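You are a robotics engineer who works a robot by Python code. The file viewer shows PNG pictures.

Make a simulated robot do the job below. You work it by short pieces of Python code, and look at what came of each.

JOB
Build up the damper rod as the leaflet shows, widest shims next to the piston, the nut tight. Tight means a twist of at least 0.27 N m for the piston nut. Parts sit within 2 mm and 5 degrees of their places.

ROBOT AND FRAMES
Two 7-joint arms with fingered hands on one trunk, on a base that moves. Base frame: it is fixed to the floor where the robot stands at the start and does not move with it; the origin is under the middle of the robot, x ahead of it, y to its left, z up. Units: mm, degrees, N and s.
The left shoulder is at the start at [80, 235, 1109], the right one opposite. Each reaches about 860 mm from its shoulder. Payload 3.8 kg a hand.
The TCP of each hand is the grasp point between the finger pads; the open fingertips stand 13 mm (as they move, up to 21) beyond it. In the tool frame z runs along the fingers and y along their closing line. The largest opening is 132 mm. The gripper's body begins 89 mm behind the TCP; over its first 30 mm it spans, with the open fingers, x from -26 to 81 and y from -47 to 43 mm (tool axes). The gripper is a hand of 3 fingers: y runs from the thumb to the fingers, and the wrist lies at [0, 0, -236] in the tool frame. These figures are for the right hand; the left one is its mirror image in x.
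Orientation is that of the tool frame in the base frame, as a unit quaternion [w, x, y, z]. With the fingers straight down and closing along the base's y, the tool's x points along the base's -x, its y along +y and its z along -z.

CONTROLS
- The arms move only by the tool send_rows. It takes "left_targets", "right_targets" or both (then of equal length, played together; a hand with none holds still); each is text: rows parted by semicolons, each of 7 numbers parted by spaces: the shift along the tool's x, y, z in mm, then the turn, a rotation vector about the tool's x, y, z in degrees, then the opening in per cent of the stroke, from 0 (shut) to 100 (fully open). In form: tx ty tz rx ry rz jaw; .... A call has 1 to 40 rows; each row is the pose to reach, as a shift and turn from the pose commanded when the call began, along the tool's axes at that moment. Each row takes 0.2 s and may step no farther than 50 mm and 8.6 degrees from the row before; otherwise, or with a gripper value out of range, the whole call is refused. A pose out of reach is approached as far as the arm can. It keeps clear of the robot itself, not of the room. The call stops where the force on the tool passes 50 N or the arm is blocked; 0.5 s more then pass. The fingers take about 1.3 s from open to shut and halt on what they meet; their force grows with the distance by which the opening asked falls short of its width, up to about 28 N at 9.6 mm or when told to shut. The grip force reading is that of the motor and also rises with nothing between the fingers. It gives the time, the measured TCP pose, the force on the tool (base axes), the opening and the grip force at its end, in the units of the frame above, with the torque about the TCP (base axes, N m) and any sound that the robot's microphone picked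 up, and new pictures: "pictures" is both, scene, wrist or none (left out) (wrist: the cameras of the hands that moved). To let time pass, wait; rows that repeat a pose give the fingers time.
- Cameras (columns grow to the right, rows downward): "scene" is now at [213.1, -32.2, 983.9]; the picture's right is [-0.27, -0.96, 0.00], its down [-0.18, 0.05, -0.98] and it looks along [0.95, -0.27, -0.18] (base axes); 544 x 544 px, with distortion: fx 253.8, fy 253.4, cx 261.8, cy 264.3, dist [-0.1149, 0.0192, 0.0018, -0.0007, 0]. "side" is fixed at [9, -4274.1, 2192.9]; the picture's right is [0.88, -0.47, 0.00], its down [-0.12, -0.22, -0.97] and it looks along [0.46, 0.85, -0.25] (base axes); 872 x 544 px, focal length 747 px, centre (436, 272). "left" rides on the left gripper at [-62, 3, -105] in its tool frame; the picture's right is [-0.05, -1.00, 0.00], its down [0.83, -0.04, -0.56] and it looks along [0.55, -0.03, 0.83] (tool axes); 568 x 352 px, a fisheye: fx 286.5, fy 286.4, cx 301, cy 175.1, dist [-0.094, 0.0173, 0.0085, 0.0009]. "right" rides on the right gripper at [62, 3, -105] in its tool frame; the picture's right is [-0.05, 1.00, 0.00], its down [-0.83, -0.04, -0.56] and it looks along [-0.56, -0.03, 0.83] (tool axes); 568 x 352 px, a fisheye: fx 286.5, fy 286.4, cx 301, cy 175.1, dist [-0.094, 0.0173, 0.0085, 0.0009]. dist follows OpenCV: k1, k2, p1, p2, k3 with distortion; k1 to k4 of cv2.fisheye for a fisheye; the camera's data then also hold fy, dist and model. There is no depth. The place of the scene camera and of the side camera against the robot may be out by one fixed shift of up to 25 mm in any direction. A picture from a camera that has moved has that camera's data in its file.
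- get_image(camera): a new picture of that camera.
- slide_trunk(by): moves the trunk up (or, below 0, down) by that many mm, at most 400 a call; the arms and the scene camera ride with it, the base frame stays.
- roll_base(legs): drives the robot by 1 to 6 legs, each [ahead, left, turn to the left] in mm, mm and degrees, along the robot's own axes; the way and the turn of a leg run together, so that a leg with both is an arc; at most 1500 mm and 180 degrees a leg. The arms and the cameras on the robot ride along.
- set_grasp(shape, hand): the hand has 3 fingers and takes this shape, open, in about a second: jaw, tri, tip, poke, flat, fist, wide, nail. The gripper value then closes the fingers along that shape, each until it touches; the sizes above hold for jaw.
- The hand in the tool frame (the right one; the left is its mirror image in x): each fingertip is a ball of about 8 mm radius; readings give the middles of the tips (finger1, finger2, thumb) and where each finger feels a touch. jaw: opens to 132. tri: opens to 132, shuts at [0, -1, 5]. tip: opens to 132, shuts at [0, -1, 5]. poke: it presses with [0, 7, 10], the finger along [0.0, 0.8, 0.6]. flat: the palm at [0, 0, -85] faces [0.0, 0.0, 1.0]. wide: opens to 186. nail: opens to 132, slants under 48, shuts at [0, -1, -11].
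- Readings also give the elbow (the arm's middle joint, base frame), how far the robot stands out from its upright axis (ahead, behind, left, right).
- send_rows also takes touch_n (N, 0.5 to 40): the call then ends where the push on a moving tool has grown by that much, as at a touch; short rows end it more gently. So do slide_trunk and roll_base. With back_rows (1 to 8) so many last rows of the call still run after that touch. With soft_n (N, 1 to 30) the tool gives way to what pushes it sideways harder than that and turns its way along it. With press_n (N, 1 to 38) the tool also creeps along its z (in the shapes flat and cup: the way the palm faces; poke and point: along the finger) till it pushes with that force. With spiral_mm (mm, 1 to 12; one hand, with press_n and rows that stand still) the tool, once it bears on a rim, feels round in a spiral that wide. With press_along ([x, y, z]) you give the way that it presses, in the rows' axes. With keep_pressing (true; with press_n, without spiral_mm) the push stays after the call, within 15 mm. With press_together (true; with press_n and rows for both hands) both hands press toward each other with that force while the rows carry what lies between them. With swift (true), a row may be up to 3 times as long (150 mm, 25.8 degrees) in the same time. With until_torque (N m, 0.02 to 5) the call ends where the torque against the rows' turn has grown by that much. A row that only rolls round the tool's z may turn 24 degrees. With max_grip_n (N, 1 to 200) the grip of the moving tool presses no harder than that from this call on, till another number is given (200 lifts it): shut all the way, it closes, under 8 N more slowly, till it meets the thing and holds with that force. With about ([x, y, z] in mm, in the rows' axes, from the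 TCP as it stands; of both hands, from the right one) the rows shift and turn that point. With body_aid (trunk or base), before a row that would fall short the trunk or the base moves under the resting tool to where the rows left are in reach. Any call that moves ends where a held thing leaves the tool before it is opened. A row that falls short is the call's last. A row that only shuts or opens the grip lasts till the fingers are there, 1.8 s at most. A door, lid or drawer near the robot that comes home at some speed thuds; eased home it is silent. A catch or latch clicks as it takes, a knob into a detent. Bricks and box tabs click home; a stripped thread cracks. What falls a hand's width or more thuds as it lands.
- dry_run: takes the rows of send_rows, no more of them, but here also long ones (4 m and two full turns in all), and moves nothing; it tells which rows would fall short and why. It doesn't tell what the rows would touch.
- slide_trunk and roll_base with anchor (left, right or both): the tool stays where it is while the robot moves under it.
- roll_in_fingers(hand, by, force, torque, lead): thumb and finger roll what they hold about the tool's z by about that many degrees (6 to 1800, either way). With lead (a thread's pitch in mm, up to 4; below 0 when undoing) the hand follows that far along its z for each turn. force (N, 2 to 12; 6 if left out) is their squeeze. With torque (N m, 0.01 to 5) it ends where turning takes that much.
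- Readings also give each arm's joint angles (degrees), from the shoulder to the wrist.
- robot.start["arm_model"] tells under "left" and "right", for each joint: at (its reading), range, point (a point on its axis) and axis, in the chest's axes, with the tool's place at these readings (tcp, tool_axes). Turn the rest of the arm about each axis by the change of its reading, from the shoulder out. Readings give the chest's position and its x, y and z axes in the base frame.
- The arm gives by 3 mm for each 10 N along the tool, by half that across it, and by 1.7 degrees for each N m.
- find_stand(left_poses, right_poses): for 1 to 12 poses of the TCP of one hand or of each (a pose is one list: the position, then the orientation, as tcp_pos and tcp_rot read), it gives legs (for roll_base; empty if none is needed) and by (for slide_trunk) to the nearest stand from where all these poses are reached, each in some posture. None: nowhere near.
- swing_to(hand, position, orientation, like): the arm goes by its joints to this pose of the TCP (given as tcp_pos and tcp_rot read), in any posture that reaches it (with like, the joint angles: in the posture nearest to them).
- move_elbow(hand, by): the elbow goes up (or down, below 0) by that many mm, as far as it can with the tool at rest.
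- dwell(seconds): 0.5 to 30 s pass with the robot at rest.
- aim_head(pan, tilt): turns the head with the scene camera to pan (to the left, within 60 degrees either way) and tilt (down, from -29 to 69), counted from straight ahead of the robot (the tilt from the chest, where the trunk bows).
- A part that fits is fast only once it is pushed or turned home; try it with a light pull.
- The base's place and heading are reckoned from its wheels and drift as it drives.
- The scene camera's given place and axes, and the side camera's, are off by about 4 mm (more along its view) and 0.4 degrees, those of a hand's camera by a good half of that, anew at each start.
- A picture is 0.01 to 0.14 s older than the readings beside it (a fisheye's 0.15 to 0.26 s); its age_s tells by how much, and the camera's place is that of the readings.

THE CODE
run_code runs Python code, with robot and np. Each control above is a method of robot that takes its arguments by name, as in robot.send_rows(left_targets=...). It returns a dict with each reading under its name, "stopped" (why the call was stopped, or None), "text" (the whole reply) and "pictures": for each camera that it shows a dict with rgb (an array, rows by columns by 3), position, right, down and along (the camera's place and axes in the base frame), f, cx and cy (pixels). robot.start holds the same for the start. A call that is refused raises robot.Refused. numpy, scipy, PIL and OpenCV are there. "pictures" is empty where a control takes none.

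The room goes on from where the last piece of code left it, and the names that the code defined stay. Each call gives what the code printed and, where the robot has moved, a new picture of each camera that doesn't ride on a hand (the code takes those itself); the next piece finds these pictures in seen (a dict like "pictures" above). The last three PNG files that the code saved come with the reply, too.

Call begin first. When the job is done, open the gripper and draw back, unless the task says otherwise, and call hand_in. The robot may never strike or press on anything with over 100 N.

Request:
begin()

```text
The code runs in /workdir/runs/start0.
time: 0.0
left_tcp_pos: [370.7, 26.5, 986.3]
left_tcp_rot: [0.0, 0.0, 1.0, -0.001]
left_force: [-0.3, -0.4, -0.6]
left_ft_torque: [0.02, 0.02, 0.0]
left_grip_width: 132.0
left_finger_force: 0.1
left_shape: jaw
left_fingertips: [[-12.3, 74.1, 5.2], [12.0, 73.8, 6.1], [-0.3, -75.4, 4.2]]
left_joint angles: [110.2, 42.7, -54.0, 116.9, -78.3, 106.4, 10.4]
left_elbow: [390.9, 309.7, 1133.3]
right_tcp_pos: [297.9, -222.9, 1232.3]
right_tcp_rot: [0.0, 0.0, 1.0, 0.0]
right_force: [0.1, -0.5, -0.1]
right_ft_torque: [0.02, -0.01, 0.0]
right_grip_width: 131.9
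right_finger_force: 0.0
right_shape: jaw
right_fingertips: [[12.3, 74.0, 5.1], [-12.7, 73.6, 4.9], [0.7, -74.7, 3.3]]
right_joint angles: [29.9, 146.7, 35.5, 99.7, -25.3, 104.8, 134.4]
right_elbow: [88.3, -409.5, 1365.9]
trunk travel left (down, up): [-400.0, 82.0]
robot x, y, heading: [0.6, -2.5, 0.1]
stands out: [458.0, 280.0, 375.0, 489.0]
chest position: [32.6, -1.2, 1101.4]
chest axes: [[0.9148, 0.0, -0.4039], [0.0, 1.0, 0.0], [0.4039, 0.0, 0.9148]]
head pan, tilt: [-15.7, 10.6]
at 0 s; pictures: scene, side
```

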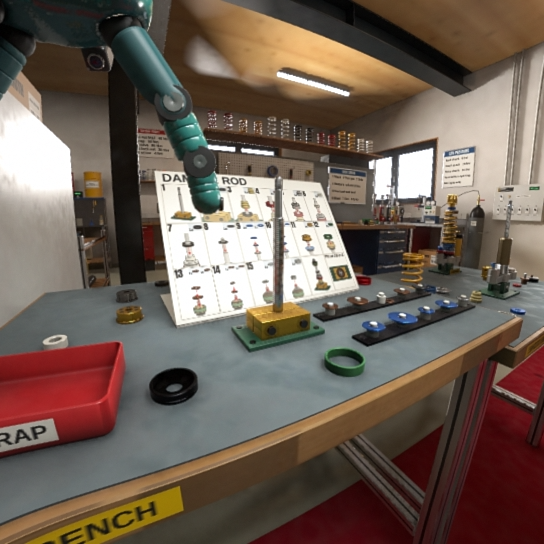

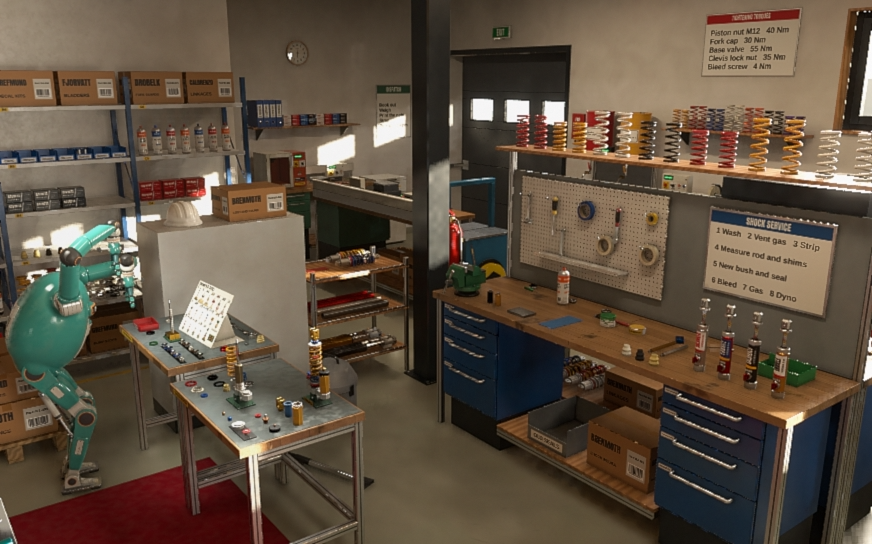

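```python
import cv2, os
from PIL import Image
print(robot.start.keys())
print({k:v for k,v in robot.start.items() if k not in ('pictures','text')})
pics={}
for c in ['scene','left','right']:
    r=robot.get_image(camera=c)
    p=r['pictures'][c]
    pics[c]=p
    print(c,{k:v for k,v in p.items() if k!='rgb'})
    im=Image.fromarray(p['rgb']); im=im.resize((im.width*2,im.height*2),Image.LANCZOS); im.save(f'{c}0.png')
print(os.getcwd())
```

```text
dict_keys(['stopped', 'text', 'time', 'left_tcp_pos', 'left_tcp_rot', 'left_force', 'left_ft_torque', 'left_grip_width', 'left_finger_force', 'left_shape', 'left_fingertips', 'left_joint angles', 'left_elbow', 'right_tcp_pos', 'right_tcp_rot', 'right_force', 'right_ft_torque', 'right_grip_width', 'right_finger_force', 'right_shape', 'right_fingertips', 'right_joint angles', 'right_elbow', 'trunk travel left (down, up)', 'robot x, y, heading', 'stands out', 'chest position', 'chest axes', 'head pan, tilt', 'pictures', 'arm_model'])
{'stopped': None, 'time': 0.0, 'left_tcp_pos': [370.7, 26.5, 986.3], 'left_tcp_rot': [0.0, 0.0, 1.0, -0.001], 'left_force': [-0.3, -0.4, -0.6], 'left_ft_torque': [0.02, 0.02, 0.0], 'left_grip_width': 132.0, 'left_finger_force': 0.1, 'left_shape': 'jaw', 'left_fingertips': [[-12.3, 74.1, 5.2], [12.0, 73.8, 6.1], [-0.3, -75.4, 4.2]], 'left_joint angles': [110.2, 42.7, -54.0, 116.9, -78.3, 106.4, 10.4], 'left_elbow': [390.9, 309.7, 1133.3], 'right_tcp_pos': [297.9, -222.9, 1232.3], 'right_tcp_rot': [0.0, 0.0, 1.0, 0.0], 'right_force': [0.1, -0.5, -0.1], 'right_ft_torque': [0.02, -0.01, 0.0], 'right_grip_width': 131.9, 'right_finger_force': 0.0, 'right_shape': 'jaw', 'right_fingertips': [[12.3, 74.0, 5.1], [-12.7, 73.6, 4.9], [0.7, -74.7, 3.3]], 'right_joint angles': [29.9, 146.7, 35.5, 99.7, -25.3, 104.8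, 134.4], 'right_elbow': [88.3, -409.5, 1365.9], 'trunk travel left (down, up)': [-400.0, 82.0], 'robot x, y, heading': [0.6, -2.5, 0.1], 'stands out': [458.0, 280.0, 375.0, 489.0], 'chest position': [32.6, -1.2, 1101.4], 'chest axes': [[0.9148, 0.0, -0.4039], [0.0, 1.0, 0.0], [0.4039, 0.0, 0.9148]], 'head pan, tilt': [-15.7, 10.6], 'arm_model': {'left': {'at': [110.17, 42.71, -54.0, 116.9, -78.28, 106.37, 10.4], 'range': [[-66.0, 170.0], [-23.0, 147.0], [-147.0, 147.0], [2.0, 144.0], [-164.0, 164.0], [-115.0, 115.0], [-172.0, 172.0]], 'point': [[20.0, 173.9, 0.0], [39.1, 234.8, 26.2], [121.1, 265.7, 67.3], [315.9, 311.4, 175.7], [314.0, 217.9, 210.5], [258.9, 27.0, 248.5], [281.1, 27.0, 198.2]], 'axis': [[0.0, -0.9553, -0.2955], [-0.3448, -0.2774, 0.8967], [-0.8471, -0.3197, -0.4246], [0.5167, -0.3081, -0.7988], [0.2723, 0.9437, -0.1879], [0.8998, -0.1805, 0.3973], [-0.4039, 0.0, 0.9148]], 'slides': [False, False, False, False, False, False, False], 'tcp': [354.4, 27.0, 32.3], 'tool_axes': [[-0.9148, 0.0, -0.4039], [0.0, 1.0, 0.0], [0.4039, 0.0, -0.9148]]}, 'right': {'at': [29.88, 146.67, 35.52, 99.73, -25.31, 104.76, 134.36], 'range': [[-66.0, 170.0], [-23.0, 147.0], [-147.0, 147.0], [2.0, 144.0], [-164.0, 164.0], [-115.0, 115.0], [-172.0, 172.0]], 'point': [[20.0, -173.9, 0.0], [30.2, -242.1, 2.6], [-0.5, -297.7, 75.6], [-57.7, -409.9, 265.2], [-14.2, -359.3, 339.2], [92.8, -222.5, 443.0], [115.1, -222.4, 392.7]], 'axis': [[0.0, -0.9553, 0.2955], [-0.867, -0.1472, -0.476], [-0.3168, -0.5744, 0.7548], [-0.8167, 0.5698, 0.0908], [0.5288, 0.6763, 0.5128], [-0.6396, 0.7147, -0.2829], [0.4047, 0.0002, -0.9145]], 'slides': [False, False, False, False, False, False, False], 'tcp': [188.5, -222.4, 226.9], 'tool_axes': [[-0.9145, -0.0003, -0.4047], [-0.0003, 1.0, 0.0001], [0.4047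, 0.0002, -0.9145]]}}}
scene {'position': array([213.1, -32.2, 983.9]), 'right': array([-0.2705, -0.9627,  0.    ]), 'down': array([-0.1775,  0.0499, -0.9829]), 'along': array([ 0.9462, -0.2659, -0.1844]), 'f': 253.8, 'cx': 261.8, 'cy': 264.3, 'fy': 253.4, 'dist': array([-0.1149,  0.0192,  0.0018, -0.0007,  0.    ]), 'model': 'radial', 'age_s': 0.042}
left {'position': array([ 431.6,   30.5, 1091.1]), 'right': array([ 5.210e-02, -9.987e-01,  2.000e-04]), 'down': array([-0.8304, -0.0432,  0.5555]), 'along': array([-0.5547, -0.0291, -0.8315]), 'f': 286.5, 'cx': 301.0, 'cy': 175.1, 'fy': 286.4, 'dist': array([-0.094 ,  0.0173,  0.0085,  0.0009]), 'model': 'fisheye', 'age_s': 0.201}
right {'position': array([ 234.1, -218.6, 1338.1]), 'right': array([0.0544, 0.9986, 0.001 ]), 'down': array([ 0.8286, -0.0457,  0.5582]), 'along': array([ 0.5573, -0.0295, -0.8298]), 'f': 286.5, 'cx': 301.0, 'cy': 175.1, 'fy': 286.4, 'dist': array([-0.094 ,  0.0173,  0.0085,  0.0009]), 'model': 'fisheye', 'age_s': 0.187}
/workdir/runs/start0
at 0 s; pictures: scene0.png, left0.png, right0.png
```

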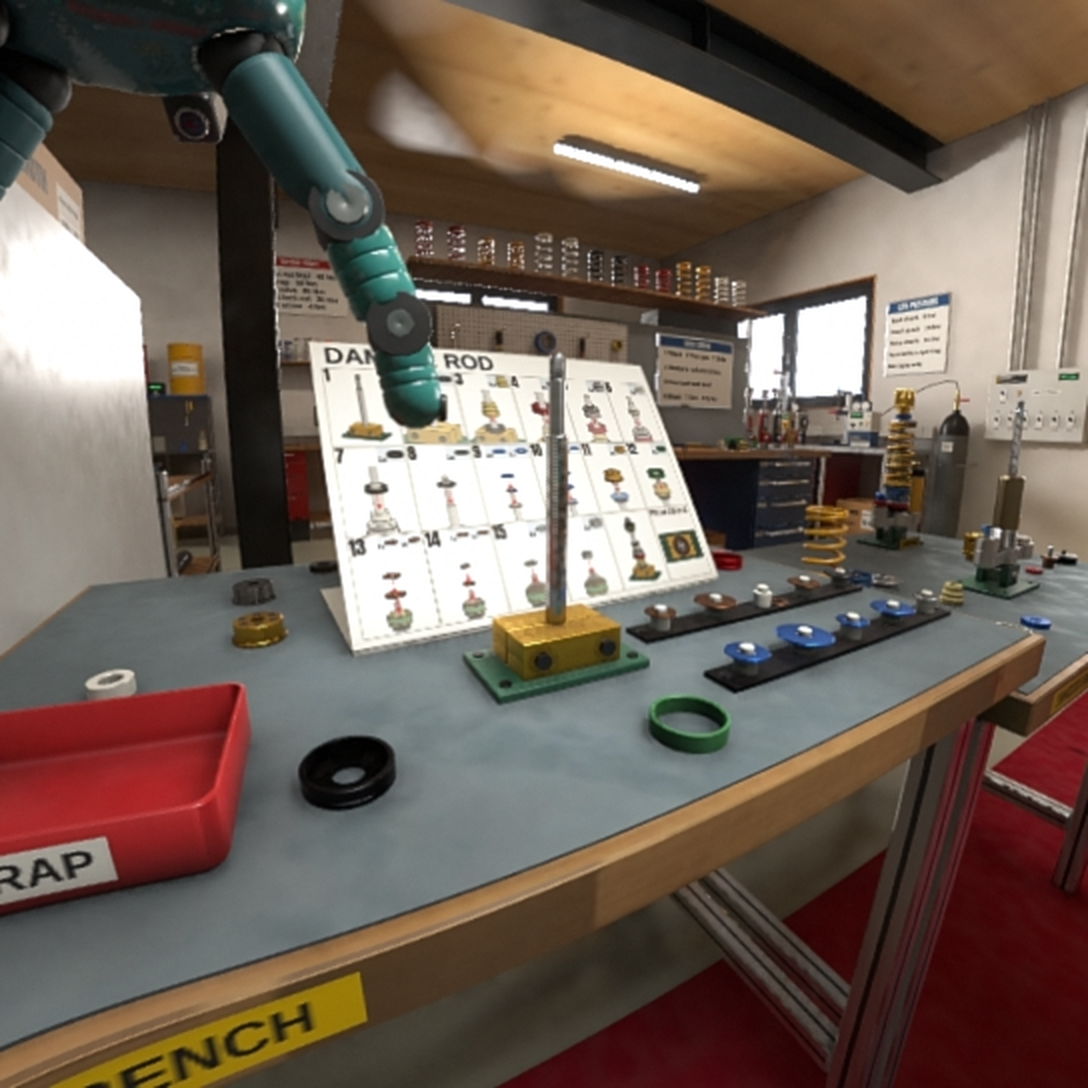

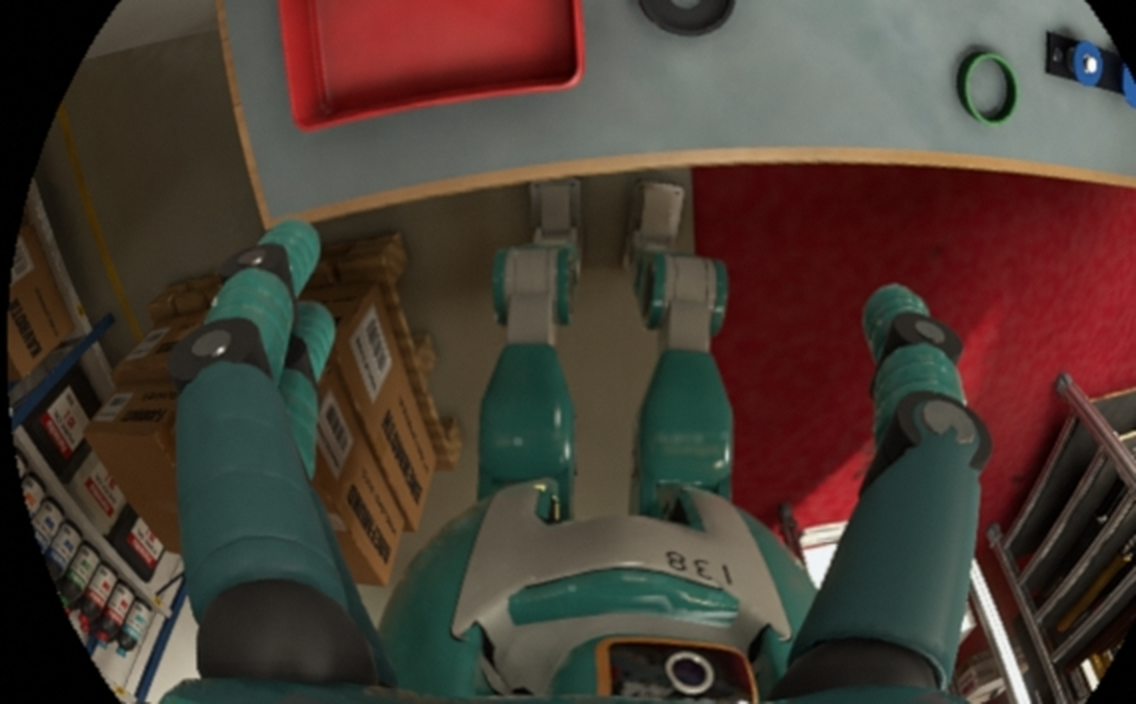

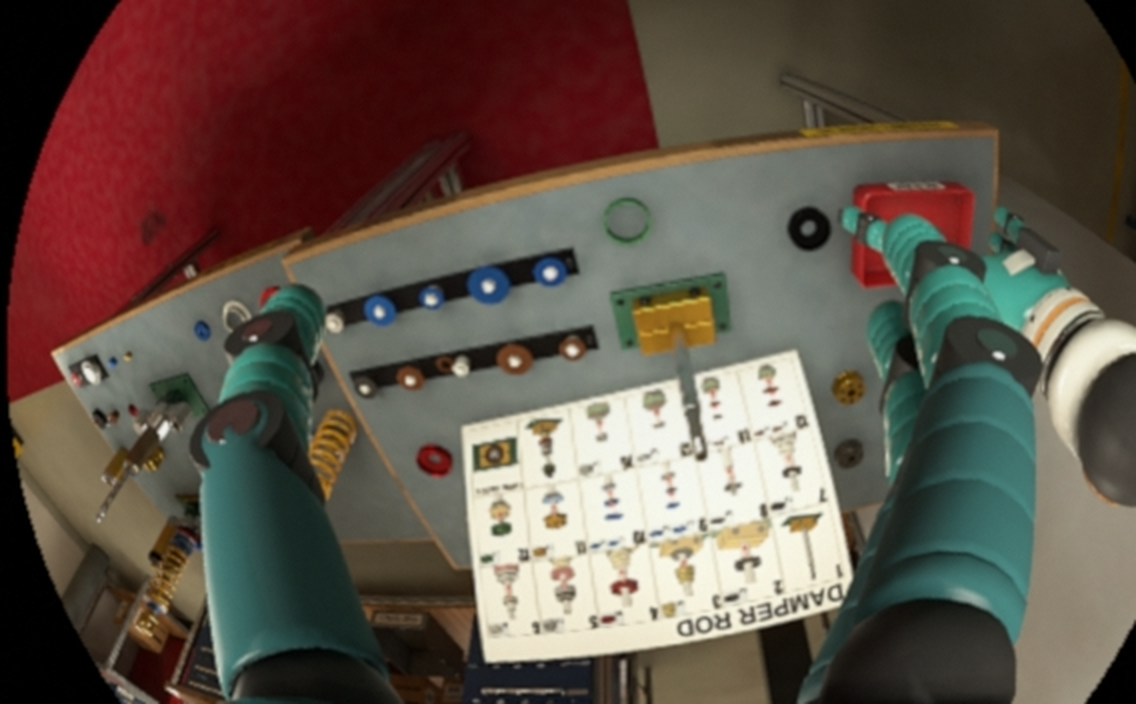

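```python
from scipy.spatial.transform import Rotation as Rot
import time as _t
def Kd(p):
    return np.array([[p['f'],0,p['cx']],[0,p.get('fy',p['f']),p['cy']],[0,0,1.]]), np.array(p.get('dist',np.zeros(5)),float)
def camR(p):
    R=np.array([p['right'],p['down'],p['along']],float)
    u,s,vt=np.linalg.svd(R); return u@vt
def rays(p,uv):
    uv=np.array(uv,float).reshape(-1,1,2); K,d=Kd(p)
    if p.get('model')=='fisheye':
        x=(uv[:,0,0]-K[0,2])/K[0,0]; y=(uv[:,0,1]-K[1,2])/K[1,1]
        td=np.hypot(x,y); th=td.copy()
        for i in range(15):
            f=th*(1+d[0]*th**2+d[1]*th**4+d[2]*th**6+d[3]*th**8)-td
            th-=f/(1+3*d[0]*th**2+5*d[1]*th**4+7*d[2]*th**6+9*d[3]*th**8)
        s=np.sin(th)/np.maximum(td,1e-9)
        v=np.c_[x*s,y*s,np.cos(th)]
    else:
        n=cv2.undistortPointsIter(uv,K,d,None,None,(3,50,1e-9)).reshape(-1,2)
        v=np.c_[n,np.ones(len(n))]; v/=np.linalg.norm(v,axis=1)[:,None]
    return v@camR(p)
def proj(p,P):
    P=np.array(P,float).reshape(-1,3); K,d=Kd(p)
    c=(P-p['position'])@camR(p).T
    if p.get('model')=='fisheye':
        r=np.hypot(c[:,0],c[:,1]); th=np.arctan2(r,c[:,2])
        td=th*(1+d[0]*th**2+d[1]*th**4+d[2]*th**6+d[3]*th**8)
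        s=td/np.maximum(r,1e-9)
        return np.c_[K[0,0]*c[:,0]*s+K[0,2],K[1,1]*c[:,1]*s+K[1,2]]
    x=c[:,0]/c[:,2]; y=c[:,1]/c[:,2]; r2=x*x+y*y
    k=1+d[0]*r2+d[1]*r2**2+d[4]*r2**3
    xd=x*k+2*d[2]*x*y+d[3]*(r2+2*x*x); yd=y*k+d[2]*(r2+2*y*y)+2*d[3]*x*y
    return np.c_[K[0,0]*xd+K[0,2],K[1,1]*yd+K[1,2]]
def onz(p,uv,z):
    v=rays(p,uv); t=(z-p['position'][2])/v[:,2]
    return (p['position']+v*t[:,None]).squeeze()
def tri(obs):
    A=np.zeros((3,3)); b=np.zeros(3)
    for p,uv in obs:
        v=rays(p,uv)[0]; M=np.eye(3)-np.outer(v,v); A+=M; b+=M@p['position']
    X=np.linalg.solve(A,b)
    return X,[np.round(proj(p,X)[0]-np.array(uv),1) for p,uv in obs]
np.set_printoptions(precision=2,suppress=True,linewidth=160)
S=pics['scene'];R_=pics['right'];L_=pics['left']
def h(u,v): return (u/2-.25,v/2-.25)
for n,a,b in [('rodtop',(558,353),(701,456)),('green',(690,717),(627,220)),('black',(347,765),(809,228)),('gold',(259,622),(848,386)),('grey',(253,585),(849,453)),('red',(728,556),(435,460)),
  ('blue1',(747,647),(550,272)),('blue2',(806,630),(488,286)),('blue3',(853,615),(431,297)),('blue4',(893,604),(380,311)),('peg5',(927,593),(335,322)),
  ('br1',(660,609),(573,349)),('br2',(716,597),(514,361)),('br3',(763,587),(460,367)),('br4',(805,578),(410,379)),('br5',(841,570),(366,388)),
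  ('leafBL',(354,654),(797,350)),('leafBR',(718,580),(462,426)),('leafTR',(641,365),(485,661)),('tabcorner',(1043,634),(286,260))]:
    print(n,*tri([(S,h(*a)),(R_,h(*b))]))
```

```text
rodtop [ 541.05 -154.27 1035.32] [array([4.6, 2.2]), array([4. , 1.8])]
green [ 436.2  -201.02  820.97] [array([5. , 2.5]), array([2.3, 2.2])]
black [444.64 -11.96 821.23] [array([6.1, 2.3]), array([2.9, 1.1])]
gold [646.5   68.74 829.17] [array([4.6, 1.4]), array([2.9, 0.5])]
grey [766.04  99.91 828.48] [array([3.9, 1.2]), array([2.7, 0.4])]
red [ 742.06 -461.21  828.85] [array([2.4, 0.9]), array([1.8, 1.6])]
blue1 [ 482.24 -278.48  835.04] [array([4.7, 2.1]), array([2.4, 2.5])]
blue2 [ 492.68 -343.38  835.88] [array([4.1, 1.7]), array([2.1, 2.4])]
blue3 [ 500.89 -405.68  837.51] [array([4.7, 1.8]), array([2.3, 2.8])]
blue4 [ 512.64 -469.98  836.62] [array([4. , 1.4]), array([1.9, 2.4])]
peg5 [ 521.25 -531.11  838.2 ] [array([3.9, 1.3]), array([1.8, 2.4])]
br1 [ 574.72 -262.36  833.9 ] [array([4. , 1.8]), array([2.7, 2.2])]
br2 [ 586.4  -328.4   834.74] [array([3.7, 1.6]), array([2.4, 2.2])]
br3 [ 591.77 -389.85  836.57] [array([4.4, 1.7]), array([2.8, 2.8])]
br4 [ 604.63 -455.55  837.01] [array([3.7, 1.4]), array([2.2, 2.4])]
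br5 [ 614.43 -518.    838.37] [array([3.2, 1.1]), array([1.9, 2.2])]
leafBL [599.41  -7.07 814.17] [array([2.8, 1.1]), array([1.8, 0.6])]
leafBR [ 698.25 -415.76  812.28] [array([3. , 1.2]), array([2.2, 1.9])]
leafTR [ 839.15 -379.49 1074.79] [array([2.9, 1.2]), array([3.2, 1.9])]
tabcorner [ 444.87 -589.68  816.69] [array([3.5, 1.1]), array([1.1, 1.9])]
at 0 s; pictures: none, as the robot has not moved
```

```python
ST=dict(robot.start)
def upd(r):
    for k,v in r.items():
        if k!='pictures': ST[k]=v
    return r
def q2R(q): return Rot.from_quat([q[1],q[2],q[3],q[0]]).as_matrix()
def R2q(R):
    q=Rot.from_matrix(R).as_quat(); return [float(q[3]),float(q[0]),float(q[1]),float(q[2])]
def pose(hd): return np.array(ST[hd+'_tcp_pos'],float), q2R(ST[hd+'_tcp_rot'])
R0=np.diag([-1.,1,-1])
def Rz(a): return Rot.from_euler('z',a,degrees=True).as_matrix()
def Rdown(yaw,pitch=0,roll=0):
    # yaw about base z ; pitch about tool y ; roll about tool x
    return Rz(yaw)@R0@Rot.from_euler('y',pitch,degrees=True).as_matrix()@Rot.from_euler('x',roll,degrees=True).as_matrix()
JAW={'left':100,'right':100}
def mkrows(hd,wps,step=40,astep=7.5,jaw=None,base=None):
    p0,Rr0=base if base is not None else pose(hd); j=JAW[hd] if jaw is None else jaw
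    rows=[]; pp,RR=p0,Rr0
    for p,R in wps:
        p=np.array(p,float); R=RR if R is None else R
        rv=Rot.from_matrix(RR.T@R).as_rotvec()
        n=int(max(1,np.ceil(np.linalg.norm(p-pp)/step),np.ceil(np.degrees(np.linalg.norm(rv))/astep)))
        for i in range(1,n+1):
            pi=pp+(p-pp)*i/n; Ri=RR@Rot.from_rotvec(rv*i/n).as_matrix()
            rows.append(list(Rr0.T@(pi-p0))+list(Rot.from_matrix(Rr0.T@Ri).as_rotvec(degrees=True))+[j])
        pp,RR=p,R
    return rows
def txt(rows): return '; '.join(' '.join('%.3f'%x for x in r) for r in rows)
def send(hd,rows,**kw):
    r=upd(robot.send_rows(**{hd+'_targets':txt(rows)},**kw)); JAW[hd]=rows[-1][6]
    if r['stopped']: print('STOPPED:',r['stopped'])
    return r
def dry(hd,wps):
    rows=mkrows(hd,wps,step=1e4,astep=60)
    return robot.dry_run(**{hd+'_targets':txt(rows)})['text']
def rep(hd):
    p,R=pose(hd)
    print(hd,'t',ST['time'],'pos',p,'z',R[:,2].round(3),'yaw %.1f'%np.degrees(np.arctan2(-R[0,1],R[1,1])),'F',ST[hd+'_force'],'T',ST[hd+'_ft_torque'],'w',ST[hd+'_grip_width'],'gf',ST[hd+'_finger_force'],'q',ST[hd+'_joint angles'])
def go(hd,p,R=None,step=40,astep=7.5,jaw=None,via=[],**kw):
    rows=mkrows(hd,list(via)+[(p,R)],step,astep,jaw)
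    assert len(rows)<=40,len(rows)
    r=send(hd,rows,**kw); return r
def snap(c,name=None,s=2,rot=0,crop=None):
    p=robot.get_image(camera=c)['pictures'][c]
    if c in('left','right'): p['tcp']=pose(c)
    if name: show(p,name,s,rot,crop)
    return p
def show(p,name,s=2,rot=0,crop=None):
    im=Image.fromarray(p['rgb'])
    if crop: im=im.crop(crop)
    im=im.resize((int(im.width*s),int(im.height*s)),Image.BICUBIC)
    if rot: im=im.rotate(rot,expand=True)
    im.save(name+'.png')
def sample(p,P,shape):
    uv=proj(p,P).astype(np.float32)
    return cv2.remap(p['rgb'],uv[:,0].reshape(shape),uv[:,1].reshape(shape),cv2.INTER_CUBIC)
def plane(p,o,ex,ey,w,hh,s):
    a,b=np.meshgrid(np.arange(int(w*s))/s,np.arange(int(hh*s))/s)
    P=np.array(o)+a.reshape(-1,1)*np.array(ex)+b.reshape(-1,1)*np.array(ey)
    return sample(p,P,a.shape)
R=Rdown(14,-15); print(R)
print(dry('right',[([600,-300,1100],R)]))
print(dry('right',[([600,-100,1100],R)]))
print(robot.get_image(camera='right')['text'])
```

```text
[[-0.94 -0.24  0.25]
 [-0.23  0.97  0.06]
 [-0.26  0.   -0.97]]
every row is in reach
right fingertips at the last pose, as now bent (base frame): [[572.0, -230.0, 1092.0], [594.0, -224.0, 1098.0], [619.0, -372.0, 1096.0]]
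right hand would fall short: row 1 (row 1: joint 2 at its end (1 is at the shoulder); short by 198.0 mm and 11.0 degrees; another posture of the arm reaches the last pose; with body_aid the robot looks for a place from which the rows are in reach)
right fingertips at the last pose, as now bent (base frame): [[572.0, -30.0, 1092.0], [594.0, -24.0, 1098.0], [619.0, -172.0, 1096.0]]
taken
at 0 s; pictures: scene, side
```

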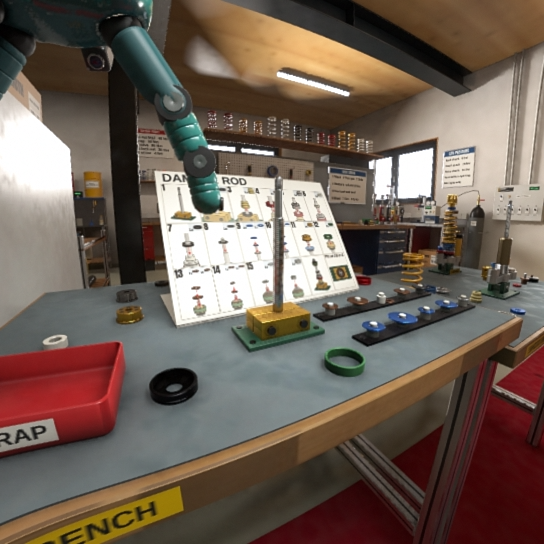

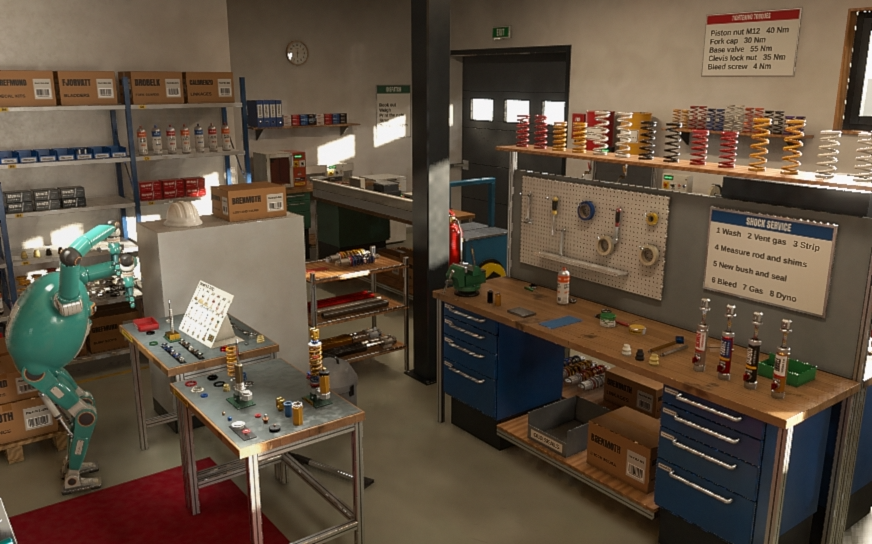

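```python
from scipy.optimize import least_squares
AM=robot.start['arm_model']
def chest():
    return np.array(ST['chest position']),np.array(ST['chest axes']).T
def fk(hd,q,ch=None,pts=False):
    m=AM[hd]; R=np.eye(3); t=np.zeros(3); P=[]
    for i in range(7):
        a=np.array(m['axis'][i]); a=a/np.linalg.norm(a); c=np.array(m['point'][i])
        P.append(R@c+t)
        Ri=Rot.from_rotvec(a*np.radians(q[i]-m['at'][i])).as_matrix()
        t=R@(c-Ri@c)+t; R=R@Ri
    p=R@np.array(m['tcp'])+t; Rt=R@np.array(m['tool_axes']).T
    cp,cR=ch or chest()
    if pts: return [cp+cR@x for x in P]
    return cp+cR@p,cR@Rt
for hd in ['left','right']:
    print(fk(hd,ST[hd+'_joint angles'])); print(np.array(fk(hd,ST[hd+'_joint angles'],pts=True)))
def ik(hd,p,R,q0=None,n=12,ch=None,w=0.02):
    rg=np.array(AM[hd]['range']); mid=rg.mean(1); half=(rg[:,1]-rg[:,0])/2
    out=[]; rs=np.random.RandomState(0)
    for k in range(n):
        s=np.clip(q0,rg[:,0]+1,rg[:,1]-1) if (k==0 and q0 is not None) else mid+half*rs.uniform(-.8,.8,7)
        def f(q):
            pp,RR=fk(hd,q,ch)
            return np.r_[pp-p,Rot.from_matrix(R.T@RR).as_rotvec(degrees=True)*3,((q-mid)/half)**3*w*50]
        r=least_squares(f,s,bounds=(rg[:,0],rg[:,1]),max_nfev=60)
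        e=np.linalg.norm(r.fun[:6]); marg=np.min(np.minimum(r.x-rg[:,0],rg[:,1]-r.x))
        if e<2 and not any(np.abs(r.x-o[0]).max()<8 for o in out): out.append((r.x,marg))
    return sorted(out,key=lambda o:-o[1])
t0=_t.time()
for p,R in [([541,-154,1060],Rdown(0)),([541,-154,840],Rdown(0)),([541,-154,1060],Rdown(60)),([500,-400,830],Rdown(0))]:
    print(p)
    for q,m in ik('right',np.array(p),R,n=8): print('  ',q.round(0),round(m),fk('right',q,pts=True)[3].round(0))
print(_t.time()-t0)
```

```text
(array([369.94,  25.81, 987.96]), array([[-1.,  0.,  0.],
       [ 0.,  1.,  0.],
       [-0.,  0., -1.]]))
[[  50.9   172.7  1093.32]
 [  78.95  233.6  1109.59]
 [ 170.57  264.47 1114.1 ]
 [ 392.56  310.1  1134.68]
 [ 404.84  216.6  1167.3 ]
 [ 369.7    25.72 1224.31]
 [ 369.74   25.74 1169.33]]
(array([ 296.6 , -223.67, 1233.01]), array([[-1.,  0.,  0.],
       [ 0.,  1., -0.],
       [-0., -0., -1.]]))
[[  50.9  -175.1  1093.32]
 [  61.28 -243.3  1091.58]
 [  62.65 -298.86 1170.79]
 [  86.84 -410.97 1367.4 ]
 [ 156.52 -360.4  1417.55]
 [ 296.36 -223.66 1469.35]
 [ 296.44 -223.58 1414.33]]
[541, -154, 1060]
   [139.  60. -95.  83. -62.  92. 140.] 23 [ 331. -365. 1270.]
   [133.  60. -86.  83. 113. -97. -38.] 18 [ 340. -370. 1250.]
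   [153. -15. 119.  83.  70.  99.  56.] 8 [ 283.  -14. 1240.]
   [ 152.  -16.  117.   83. -109. -100. -124.] 7 [ 284.  -13. 1236.]
[541, -154, 840]
   [108.  57. -85.  93.  95. -79. -31.] 36 [ 364. -388. 1132.]
   [ 98.  56. -70.  93.  87. -88. -31.] 27 [ 362. -393. 1089.]
   [110.  58. -88.  93. -84.  77. 148.] 24 [ 364. -386. 1141.]
[541, -154, 1060]
   [136.  60. -91.  83. -64.  94.  81.] 21 [ 335. -368. 1261.]
   [133.  60. -86.  83. 113. -97. -98.] 18 [ 340. -370. 1249.]
   [153. -15. 119.  83.  70.  99.  -4.] 8 [ 283.  -14. 1241.]
   [ 136.  -20.   91.   84.  -94. -115.  172.] 0 [ 310.  -14. 1168.]
[500, -400, 830]
   [ 94.  89. -81.  97. -83.  74. 120.] 41 [ 236. -517. 1144.]
   [ 89.  88. -75.  97.  96. -76. -60.] 39 [ 235. -519. 1136.]
   [117.  -1. 110.  97.  94.  86.  17.] 22 [ 383. -126. 1092.]
   [ 114.   -2.  106.   97.  -84.  -89. -162.] 10 [ 381. -126. 1075.]
7.048221111297607
at 0 s; pictures: none, as the robot has not moved
```

```python
p=np.array([450,-330,1180]);R=Rdown(14,-15)
sol=ik('right',p,R,q0=[130,75,-90,95,-70,90,130],n=1); print(sol)
r=upd(robot.swing_to(hand='right',position=list(map(float,p)),orientation=R2q(R),like=[float(x) for x in sol[0][0]]))
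print(r['text'])
A=snap('right','a',2,180)
```

```text
[(array([136.98,  94.74, -70.6 , 100.87, -67.24, 107.06, 118.36]), np.float64(7.941537361639718))]
time: 4.2
left_tcp_pos: [370.6, 26.3, 986.4]
left_tcp_rot: [0.0, 0.0, 1.0, -0.001]
left_force: [-0.1, -0.4, 0.3]
left_ft_torque: [0.0, 0.0, 0.01]
left_grip_width: 132.0
left_finger_force: 0.1
left_shape: jaw
left_fingertips: [[-12.3, 74.1, 5.2], [12.0, 73.8, 6.1], [-0.3, -75.4, 4.2]]
left_joint angles: [109.9, 42.7, -54.1, 116.9, -78.5, 106.2, 10.3]
left_elbow: [397.0, 310.7, 1134.8]
right_tcp_pos: [449.3, -329.2, 1181.3]
right_tcp_rot: [0.128, -0.12, 0.984, 0.017]
right_force: [0.9, -0.4, -1.0]
right_ft_torque: [0.0, -0.01, 0.0]
right_grip_width: 131.9
right_finger_force: 0.0
right_shape: jaw
right_fingertips: [[12.3, 74.0, 5.1], [-12.7, 73.6, 4.9], [0.7, -74.7, 3.3]]
right_joint angles: [132.1, 94.5, -64.9, 100.9, -67.7, 108.3, 118.9]
right_elbow: [201.6, -505.9, 1242.3]
trunk travel left (down, up): [-400.0, 82.0]
robot x, y, heading: [0.6, -2.5, 0.1]
stands out: [482.0, 280.0, 375.0, 574.0]
chest position: [33.1, -0.8, 1102.3]
chest axes: [[0.916, 0.0, -0.4011], [0.0, 1.0, 0.0001], [0.4011, -0.0001, 0.916]]
head pan, tilt: [-15.7, 10.6]
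at 4 s; pictures: scene, side, a.png
```

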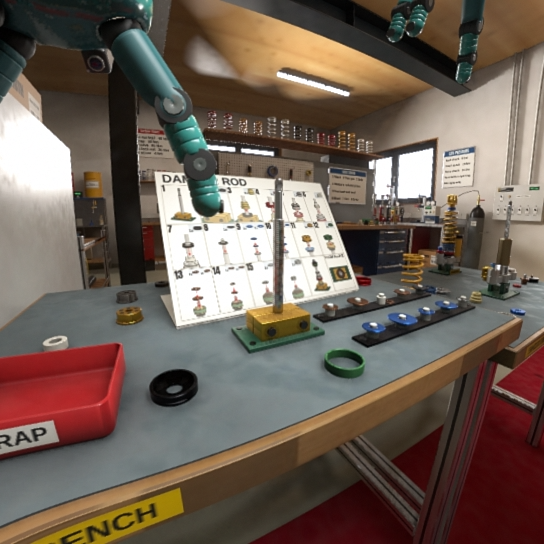

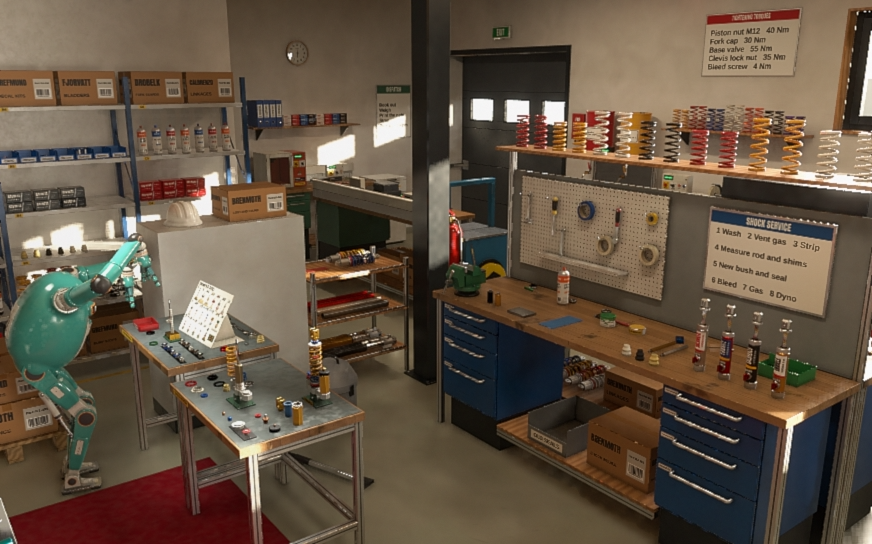

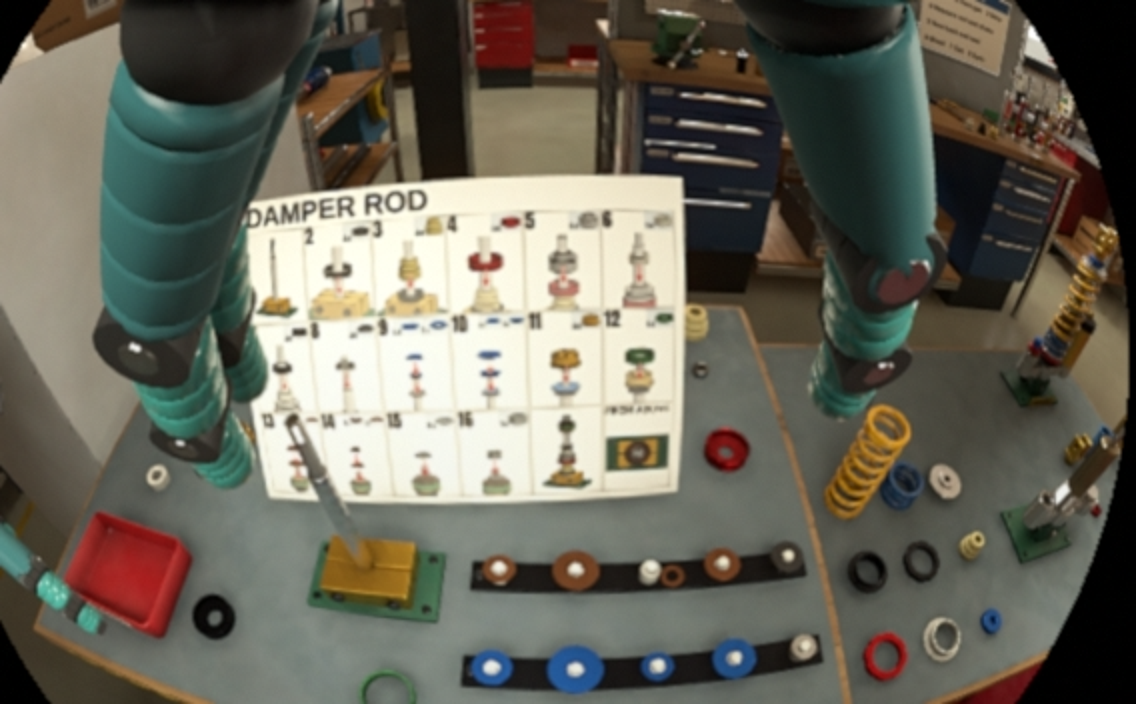

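```python
def h180(u,v,s=2): return (568-(u+.5)/s-.5,352-(v+.5)/s-.5)
C={}
for n,a,b in [('BL',(268,499),(797,350)),('BR',(679,491),(462,426)),('TR',(683,178),(485,661)),('rod',(293,421),(701,456)),('red',(726,448),(435,460)),('blue2',(575,669),(488,286)),('black',(214,616),(809,228))]:
    X,e=tri([(A,h180(*a)),(R_,h(*b))]); C[n]=X; print(n,X,e)
ex=C['BR']-C['BL']; W=np.linalg.norm(ex); ex/=W
ey=C['BR']-C['TR']; H=np.linalg.norm(ey); ey/=H
print(W,H,ex,ey,ex@ey)
R=Rdown(14,-20)
print(dry('right',[([700,-320,1040],R)]))
```

```text
BL [601.76  -9.53 803.58] [array([0.3, 1.2]), array([-0.5, -1. ])]
BR [ 699.88 -424.57  801.53] [array([0.2, 0.4]), array([-0.2, -0.3])]
TR [ 853.01 -391.42 1061.77] [array([-0.2,  1.1]), array([ 0.1, -0.8])]
rod [ 547.81 -158.86 1022.07] [array([0.2, 1.2]), array([-0.3, -0.9])]
red [ 754.07 -473.61  810.58] [array([0., 0.]), array([-0., -0.])]
blue2 [ 493.55 -350.52  822.27] [array([0.1, 0.2]), array([-0.1, -0.1])]
black [450.61 -10.6  799.19] [array([0.1, 0.3]), array([-0.2, -0.3])]
426.4843162375857 303.7703811034413 [ 0.23 -0.97 -0.  ] [-0.5  -0.11 -0.86] -0.005660710844425368
every row is in reach
right fingertips at the last pose, as now bent (base frame): [[674.0, -251.0, 1031.0], [696.0, -246.0, 1039.0], [721.0, -393.0, 1036.0]]
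at 4 s; pictures: scene, side
```

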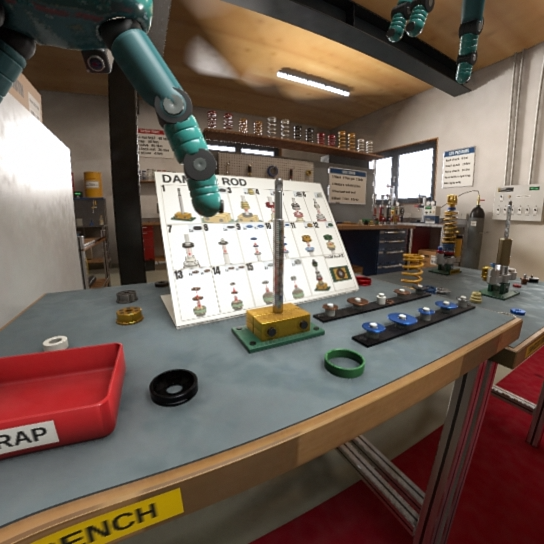

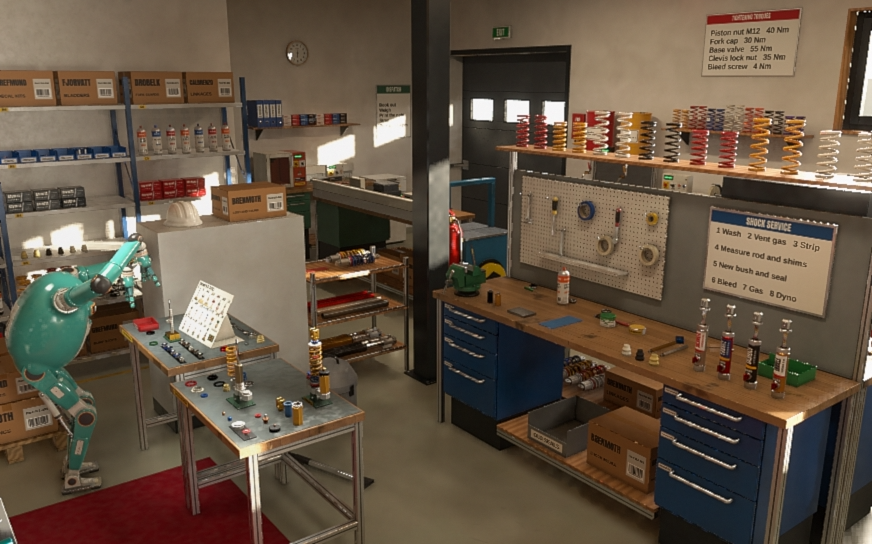

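```python
TL=C['BL']-ey*H; nL=np.cross(ey,ex); nL/=np.linalg.norm(nL); print(nL)
LP={}
def look_leaf(a,b,d,name,pitch=-26,w=230,hh=190,via=[]):
    R=Rdown(13.3,pitch)
    p=TL+ex*a+ey*b+nL*d
    go('right',p,R,via=via); rep('right')
    pic=snap('right'); LP[name]=pic
    Image.fromarray(plane(pic,TL+ex*(a-w/2)+ey*(b-hh/2),ex,ey,w,hh,5)).save(name+'.png')
look_leaf(320,90,60,'l1')
look_leaf(210,80,60,'l2')
```

```text
[-0.83 -0.2   0.52]
right t 6.4 pos [ 733.2 -309.3 1014.9] z [ 0.43  0.1  -0.9 ] yaw 13.4 F [-0.3, -0.1, 0.3] T [0.0, 0.0, -0.01] w 131.9 gf 0.0 q [113.9, 63.1, -73.1, 56.6, -86.8, 74.3, 96.5]
right t 7.4 pos [ 712.7 -201.8 1026.4] z [ 0.43  0.1  -0.9 ] yaw 13.4 F [-0.4, 0.5, -0.9] T [0.05, 0.04, 0.02] w 131.9 gf 0.1 q [119.5, 58.7, -76.9, 68.2, -89.4, 74.8, 114.1]
at 7 s; pictures: scene, side, l1.png, l2.png
```

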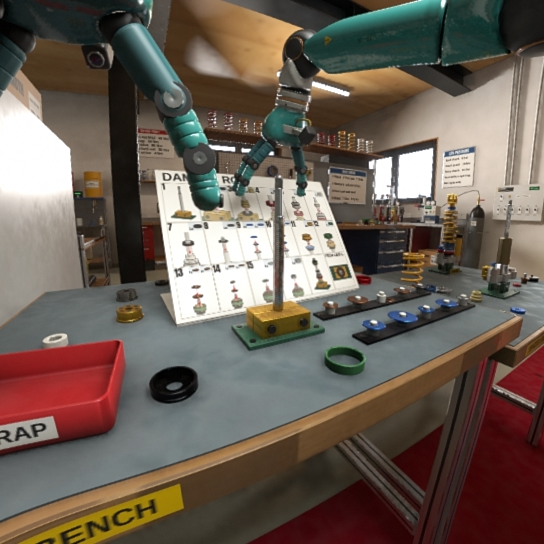

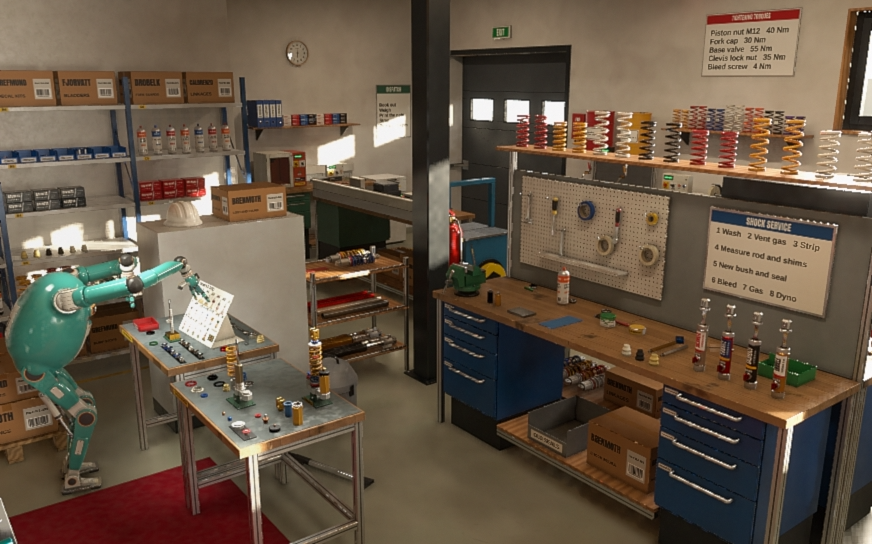

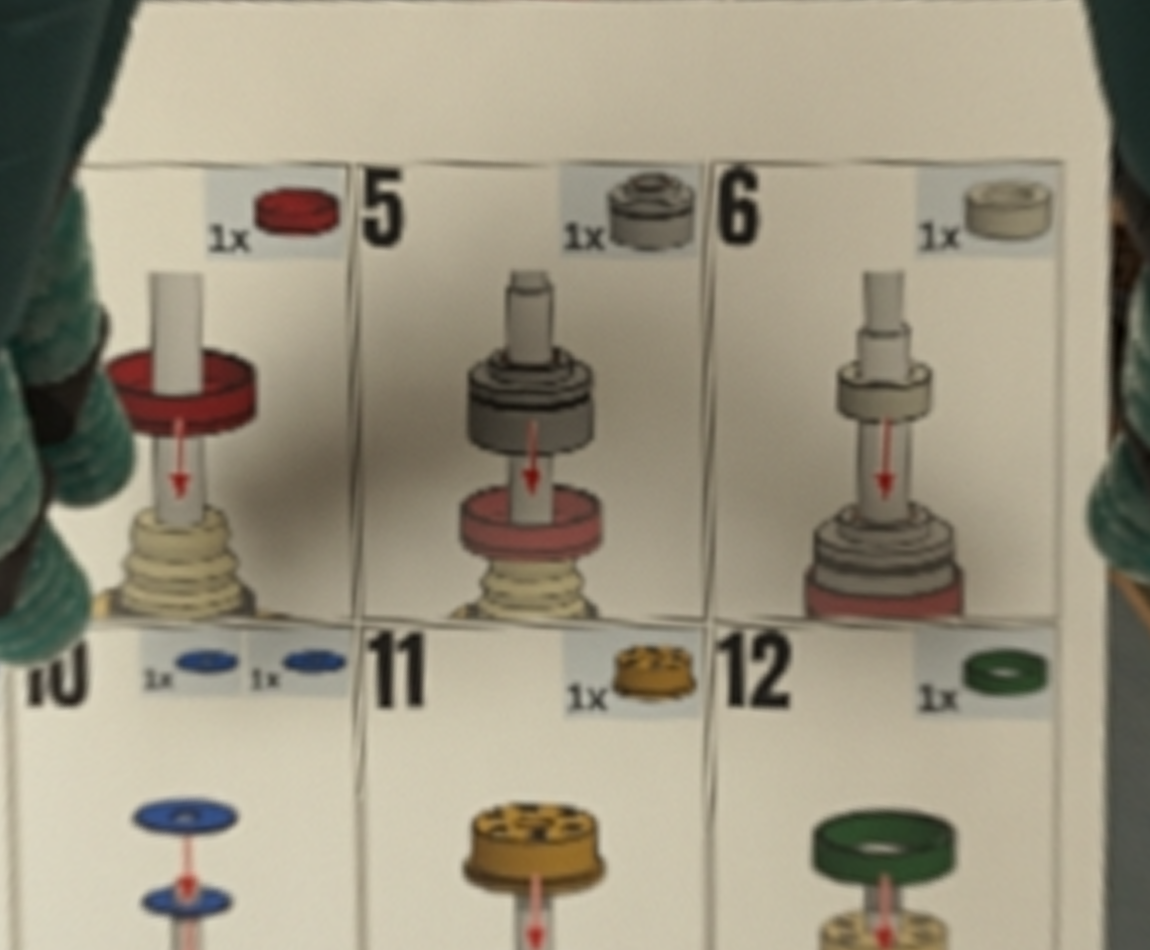

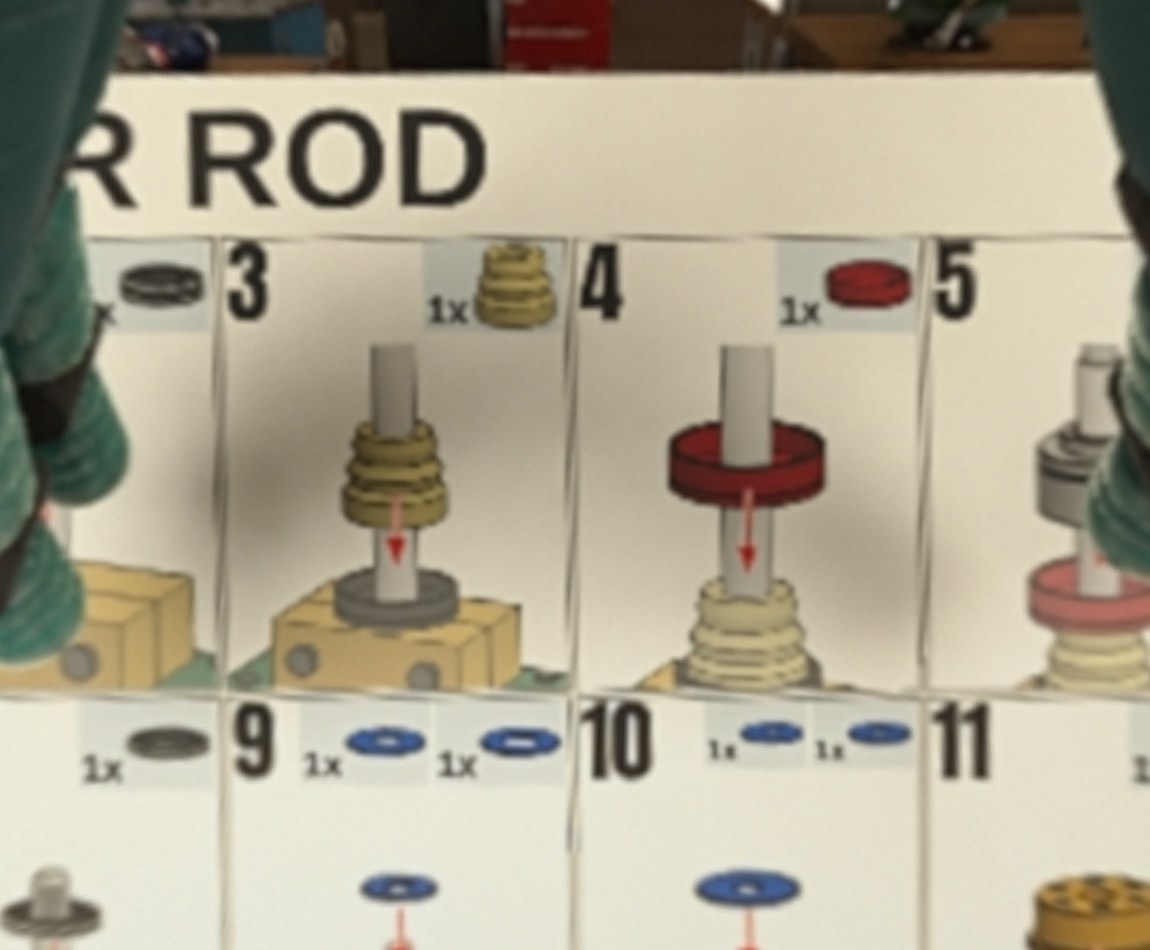

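```python
look_leaf(75,80,55,'l3')
look_leaf(75,130,50,'l4',pitch=-8,hh=260)
look_leaf(190,130,50,'l5',pitch=-8,hh=260)
print(LP['l5']['position'])
```

```text
right t 8.7 pos [ 686.8  -71.2 1025.6] z [ 0.43  0.1  -0.9 ] yaw 13.3 F [-0.1, -0.2, 0.9] T [-0.03, 0.03, 0.04] w 131.9 gf 0.0 q [123.4, 46.3, -77.7, 70.9, -93.5, 76.8, 130.0]
right t 9.8 pos [664.6 -71.9 974.9] z [ 0.13  0.04 -0.99] yaw 13.3 F [0.1, 0.0, -0.7] T [-0.01, -0.03, -0.02] w 131.9 gf 0.0 q [121.6, 36.5, -78.2, 52.1, -83.8, 89.0, 119.1]
right t 10.8 pos [ 692.8 -183.4  978.5] z [ 0.14  0.03 -0.99] yaw 13.4 F [0.5, -0.2, -0.6] T [-0.02, 0.01, -0.03] w 131.9 gf 0.1 q [119.1, 45.4, -77.9, 48.3, -84.2, 89.5, 106.0]
[ 617.4 -199.  1073.9]
at 11 s; pictures: scene, side, l3.png, l4.png, l5.png
```

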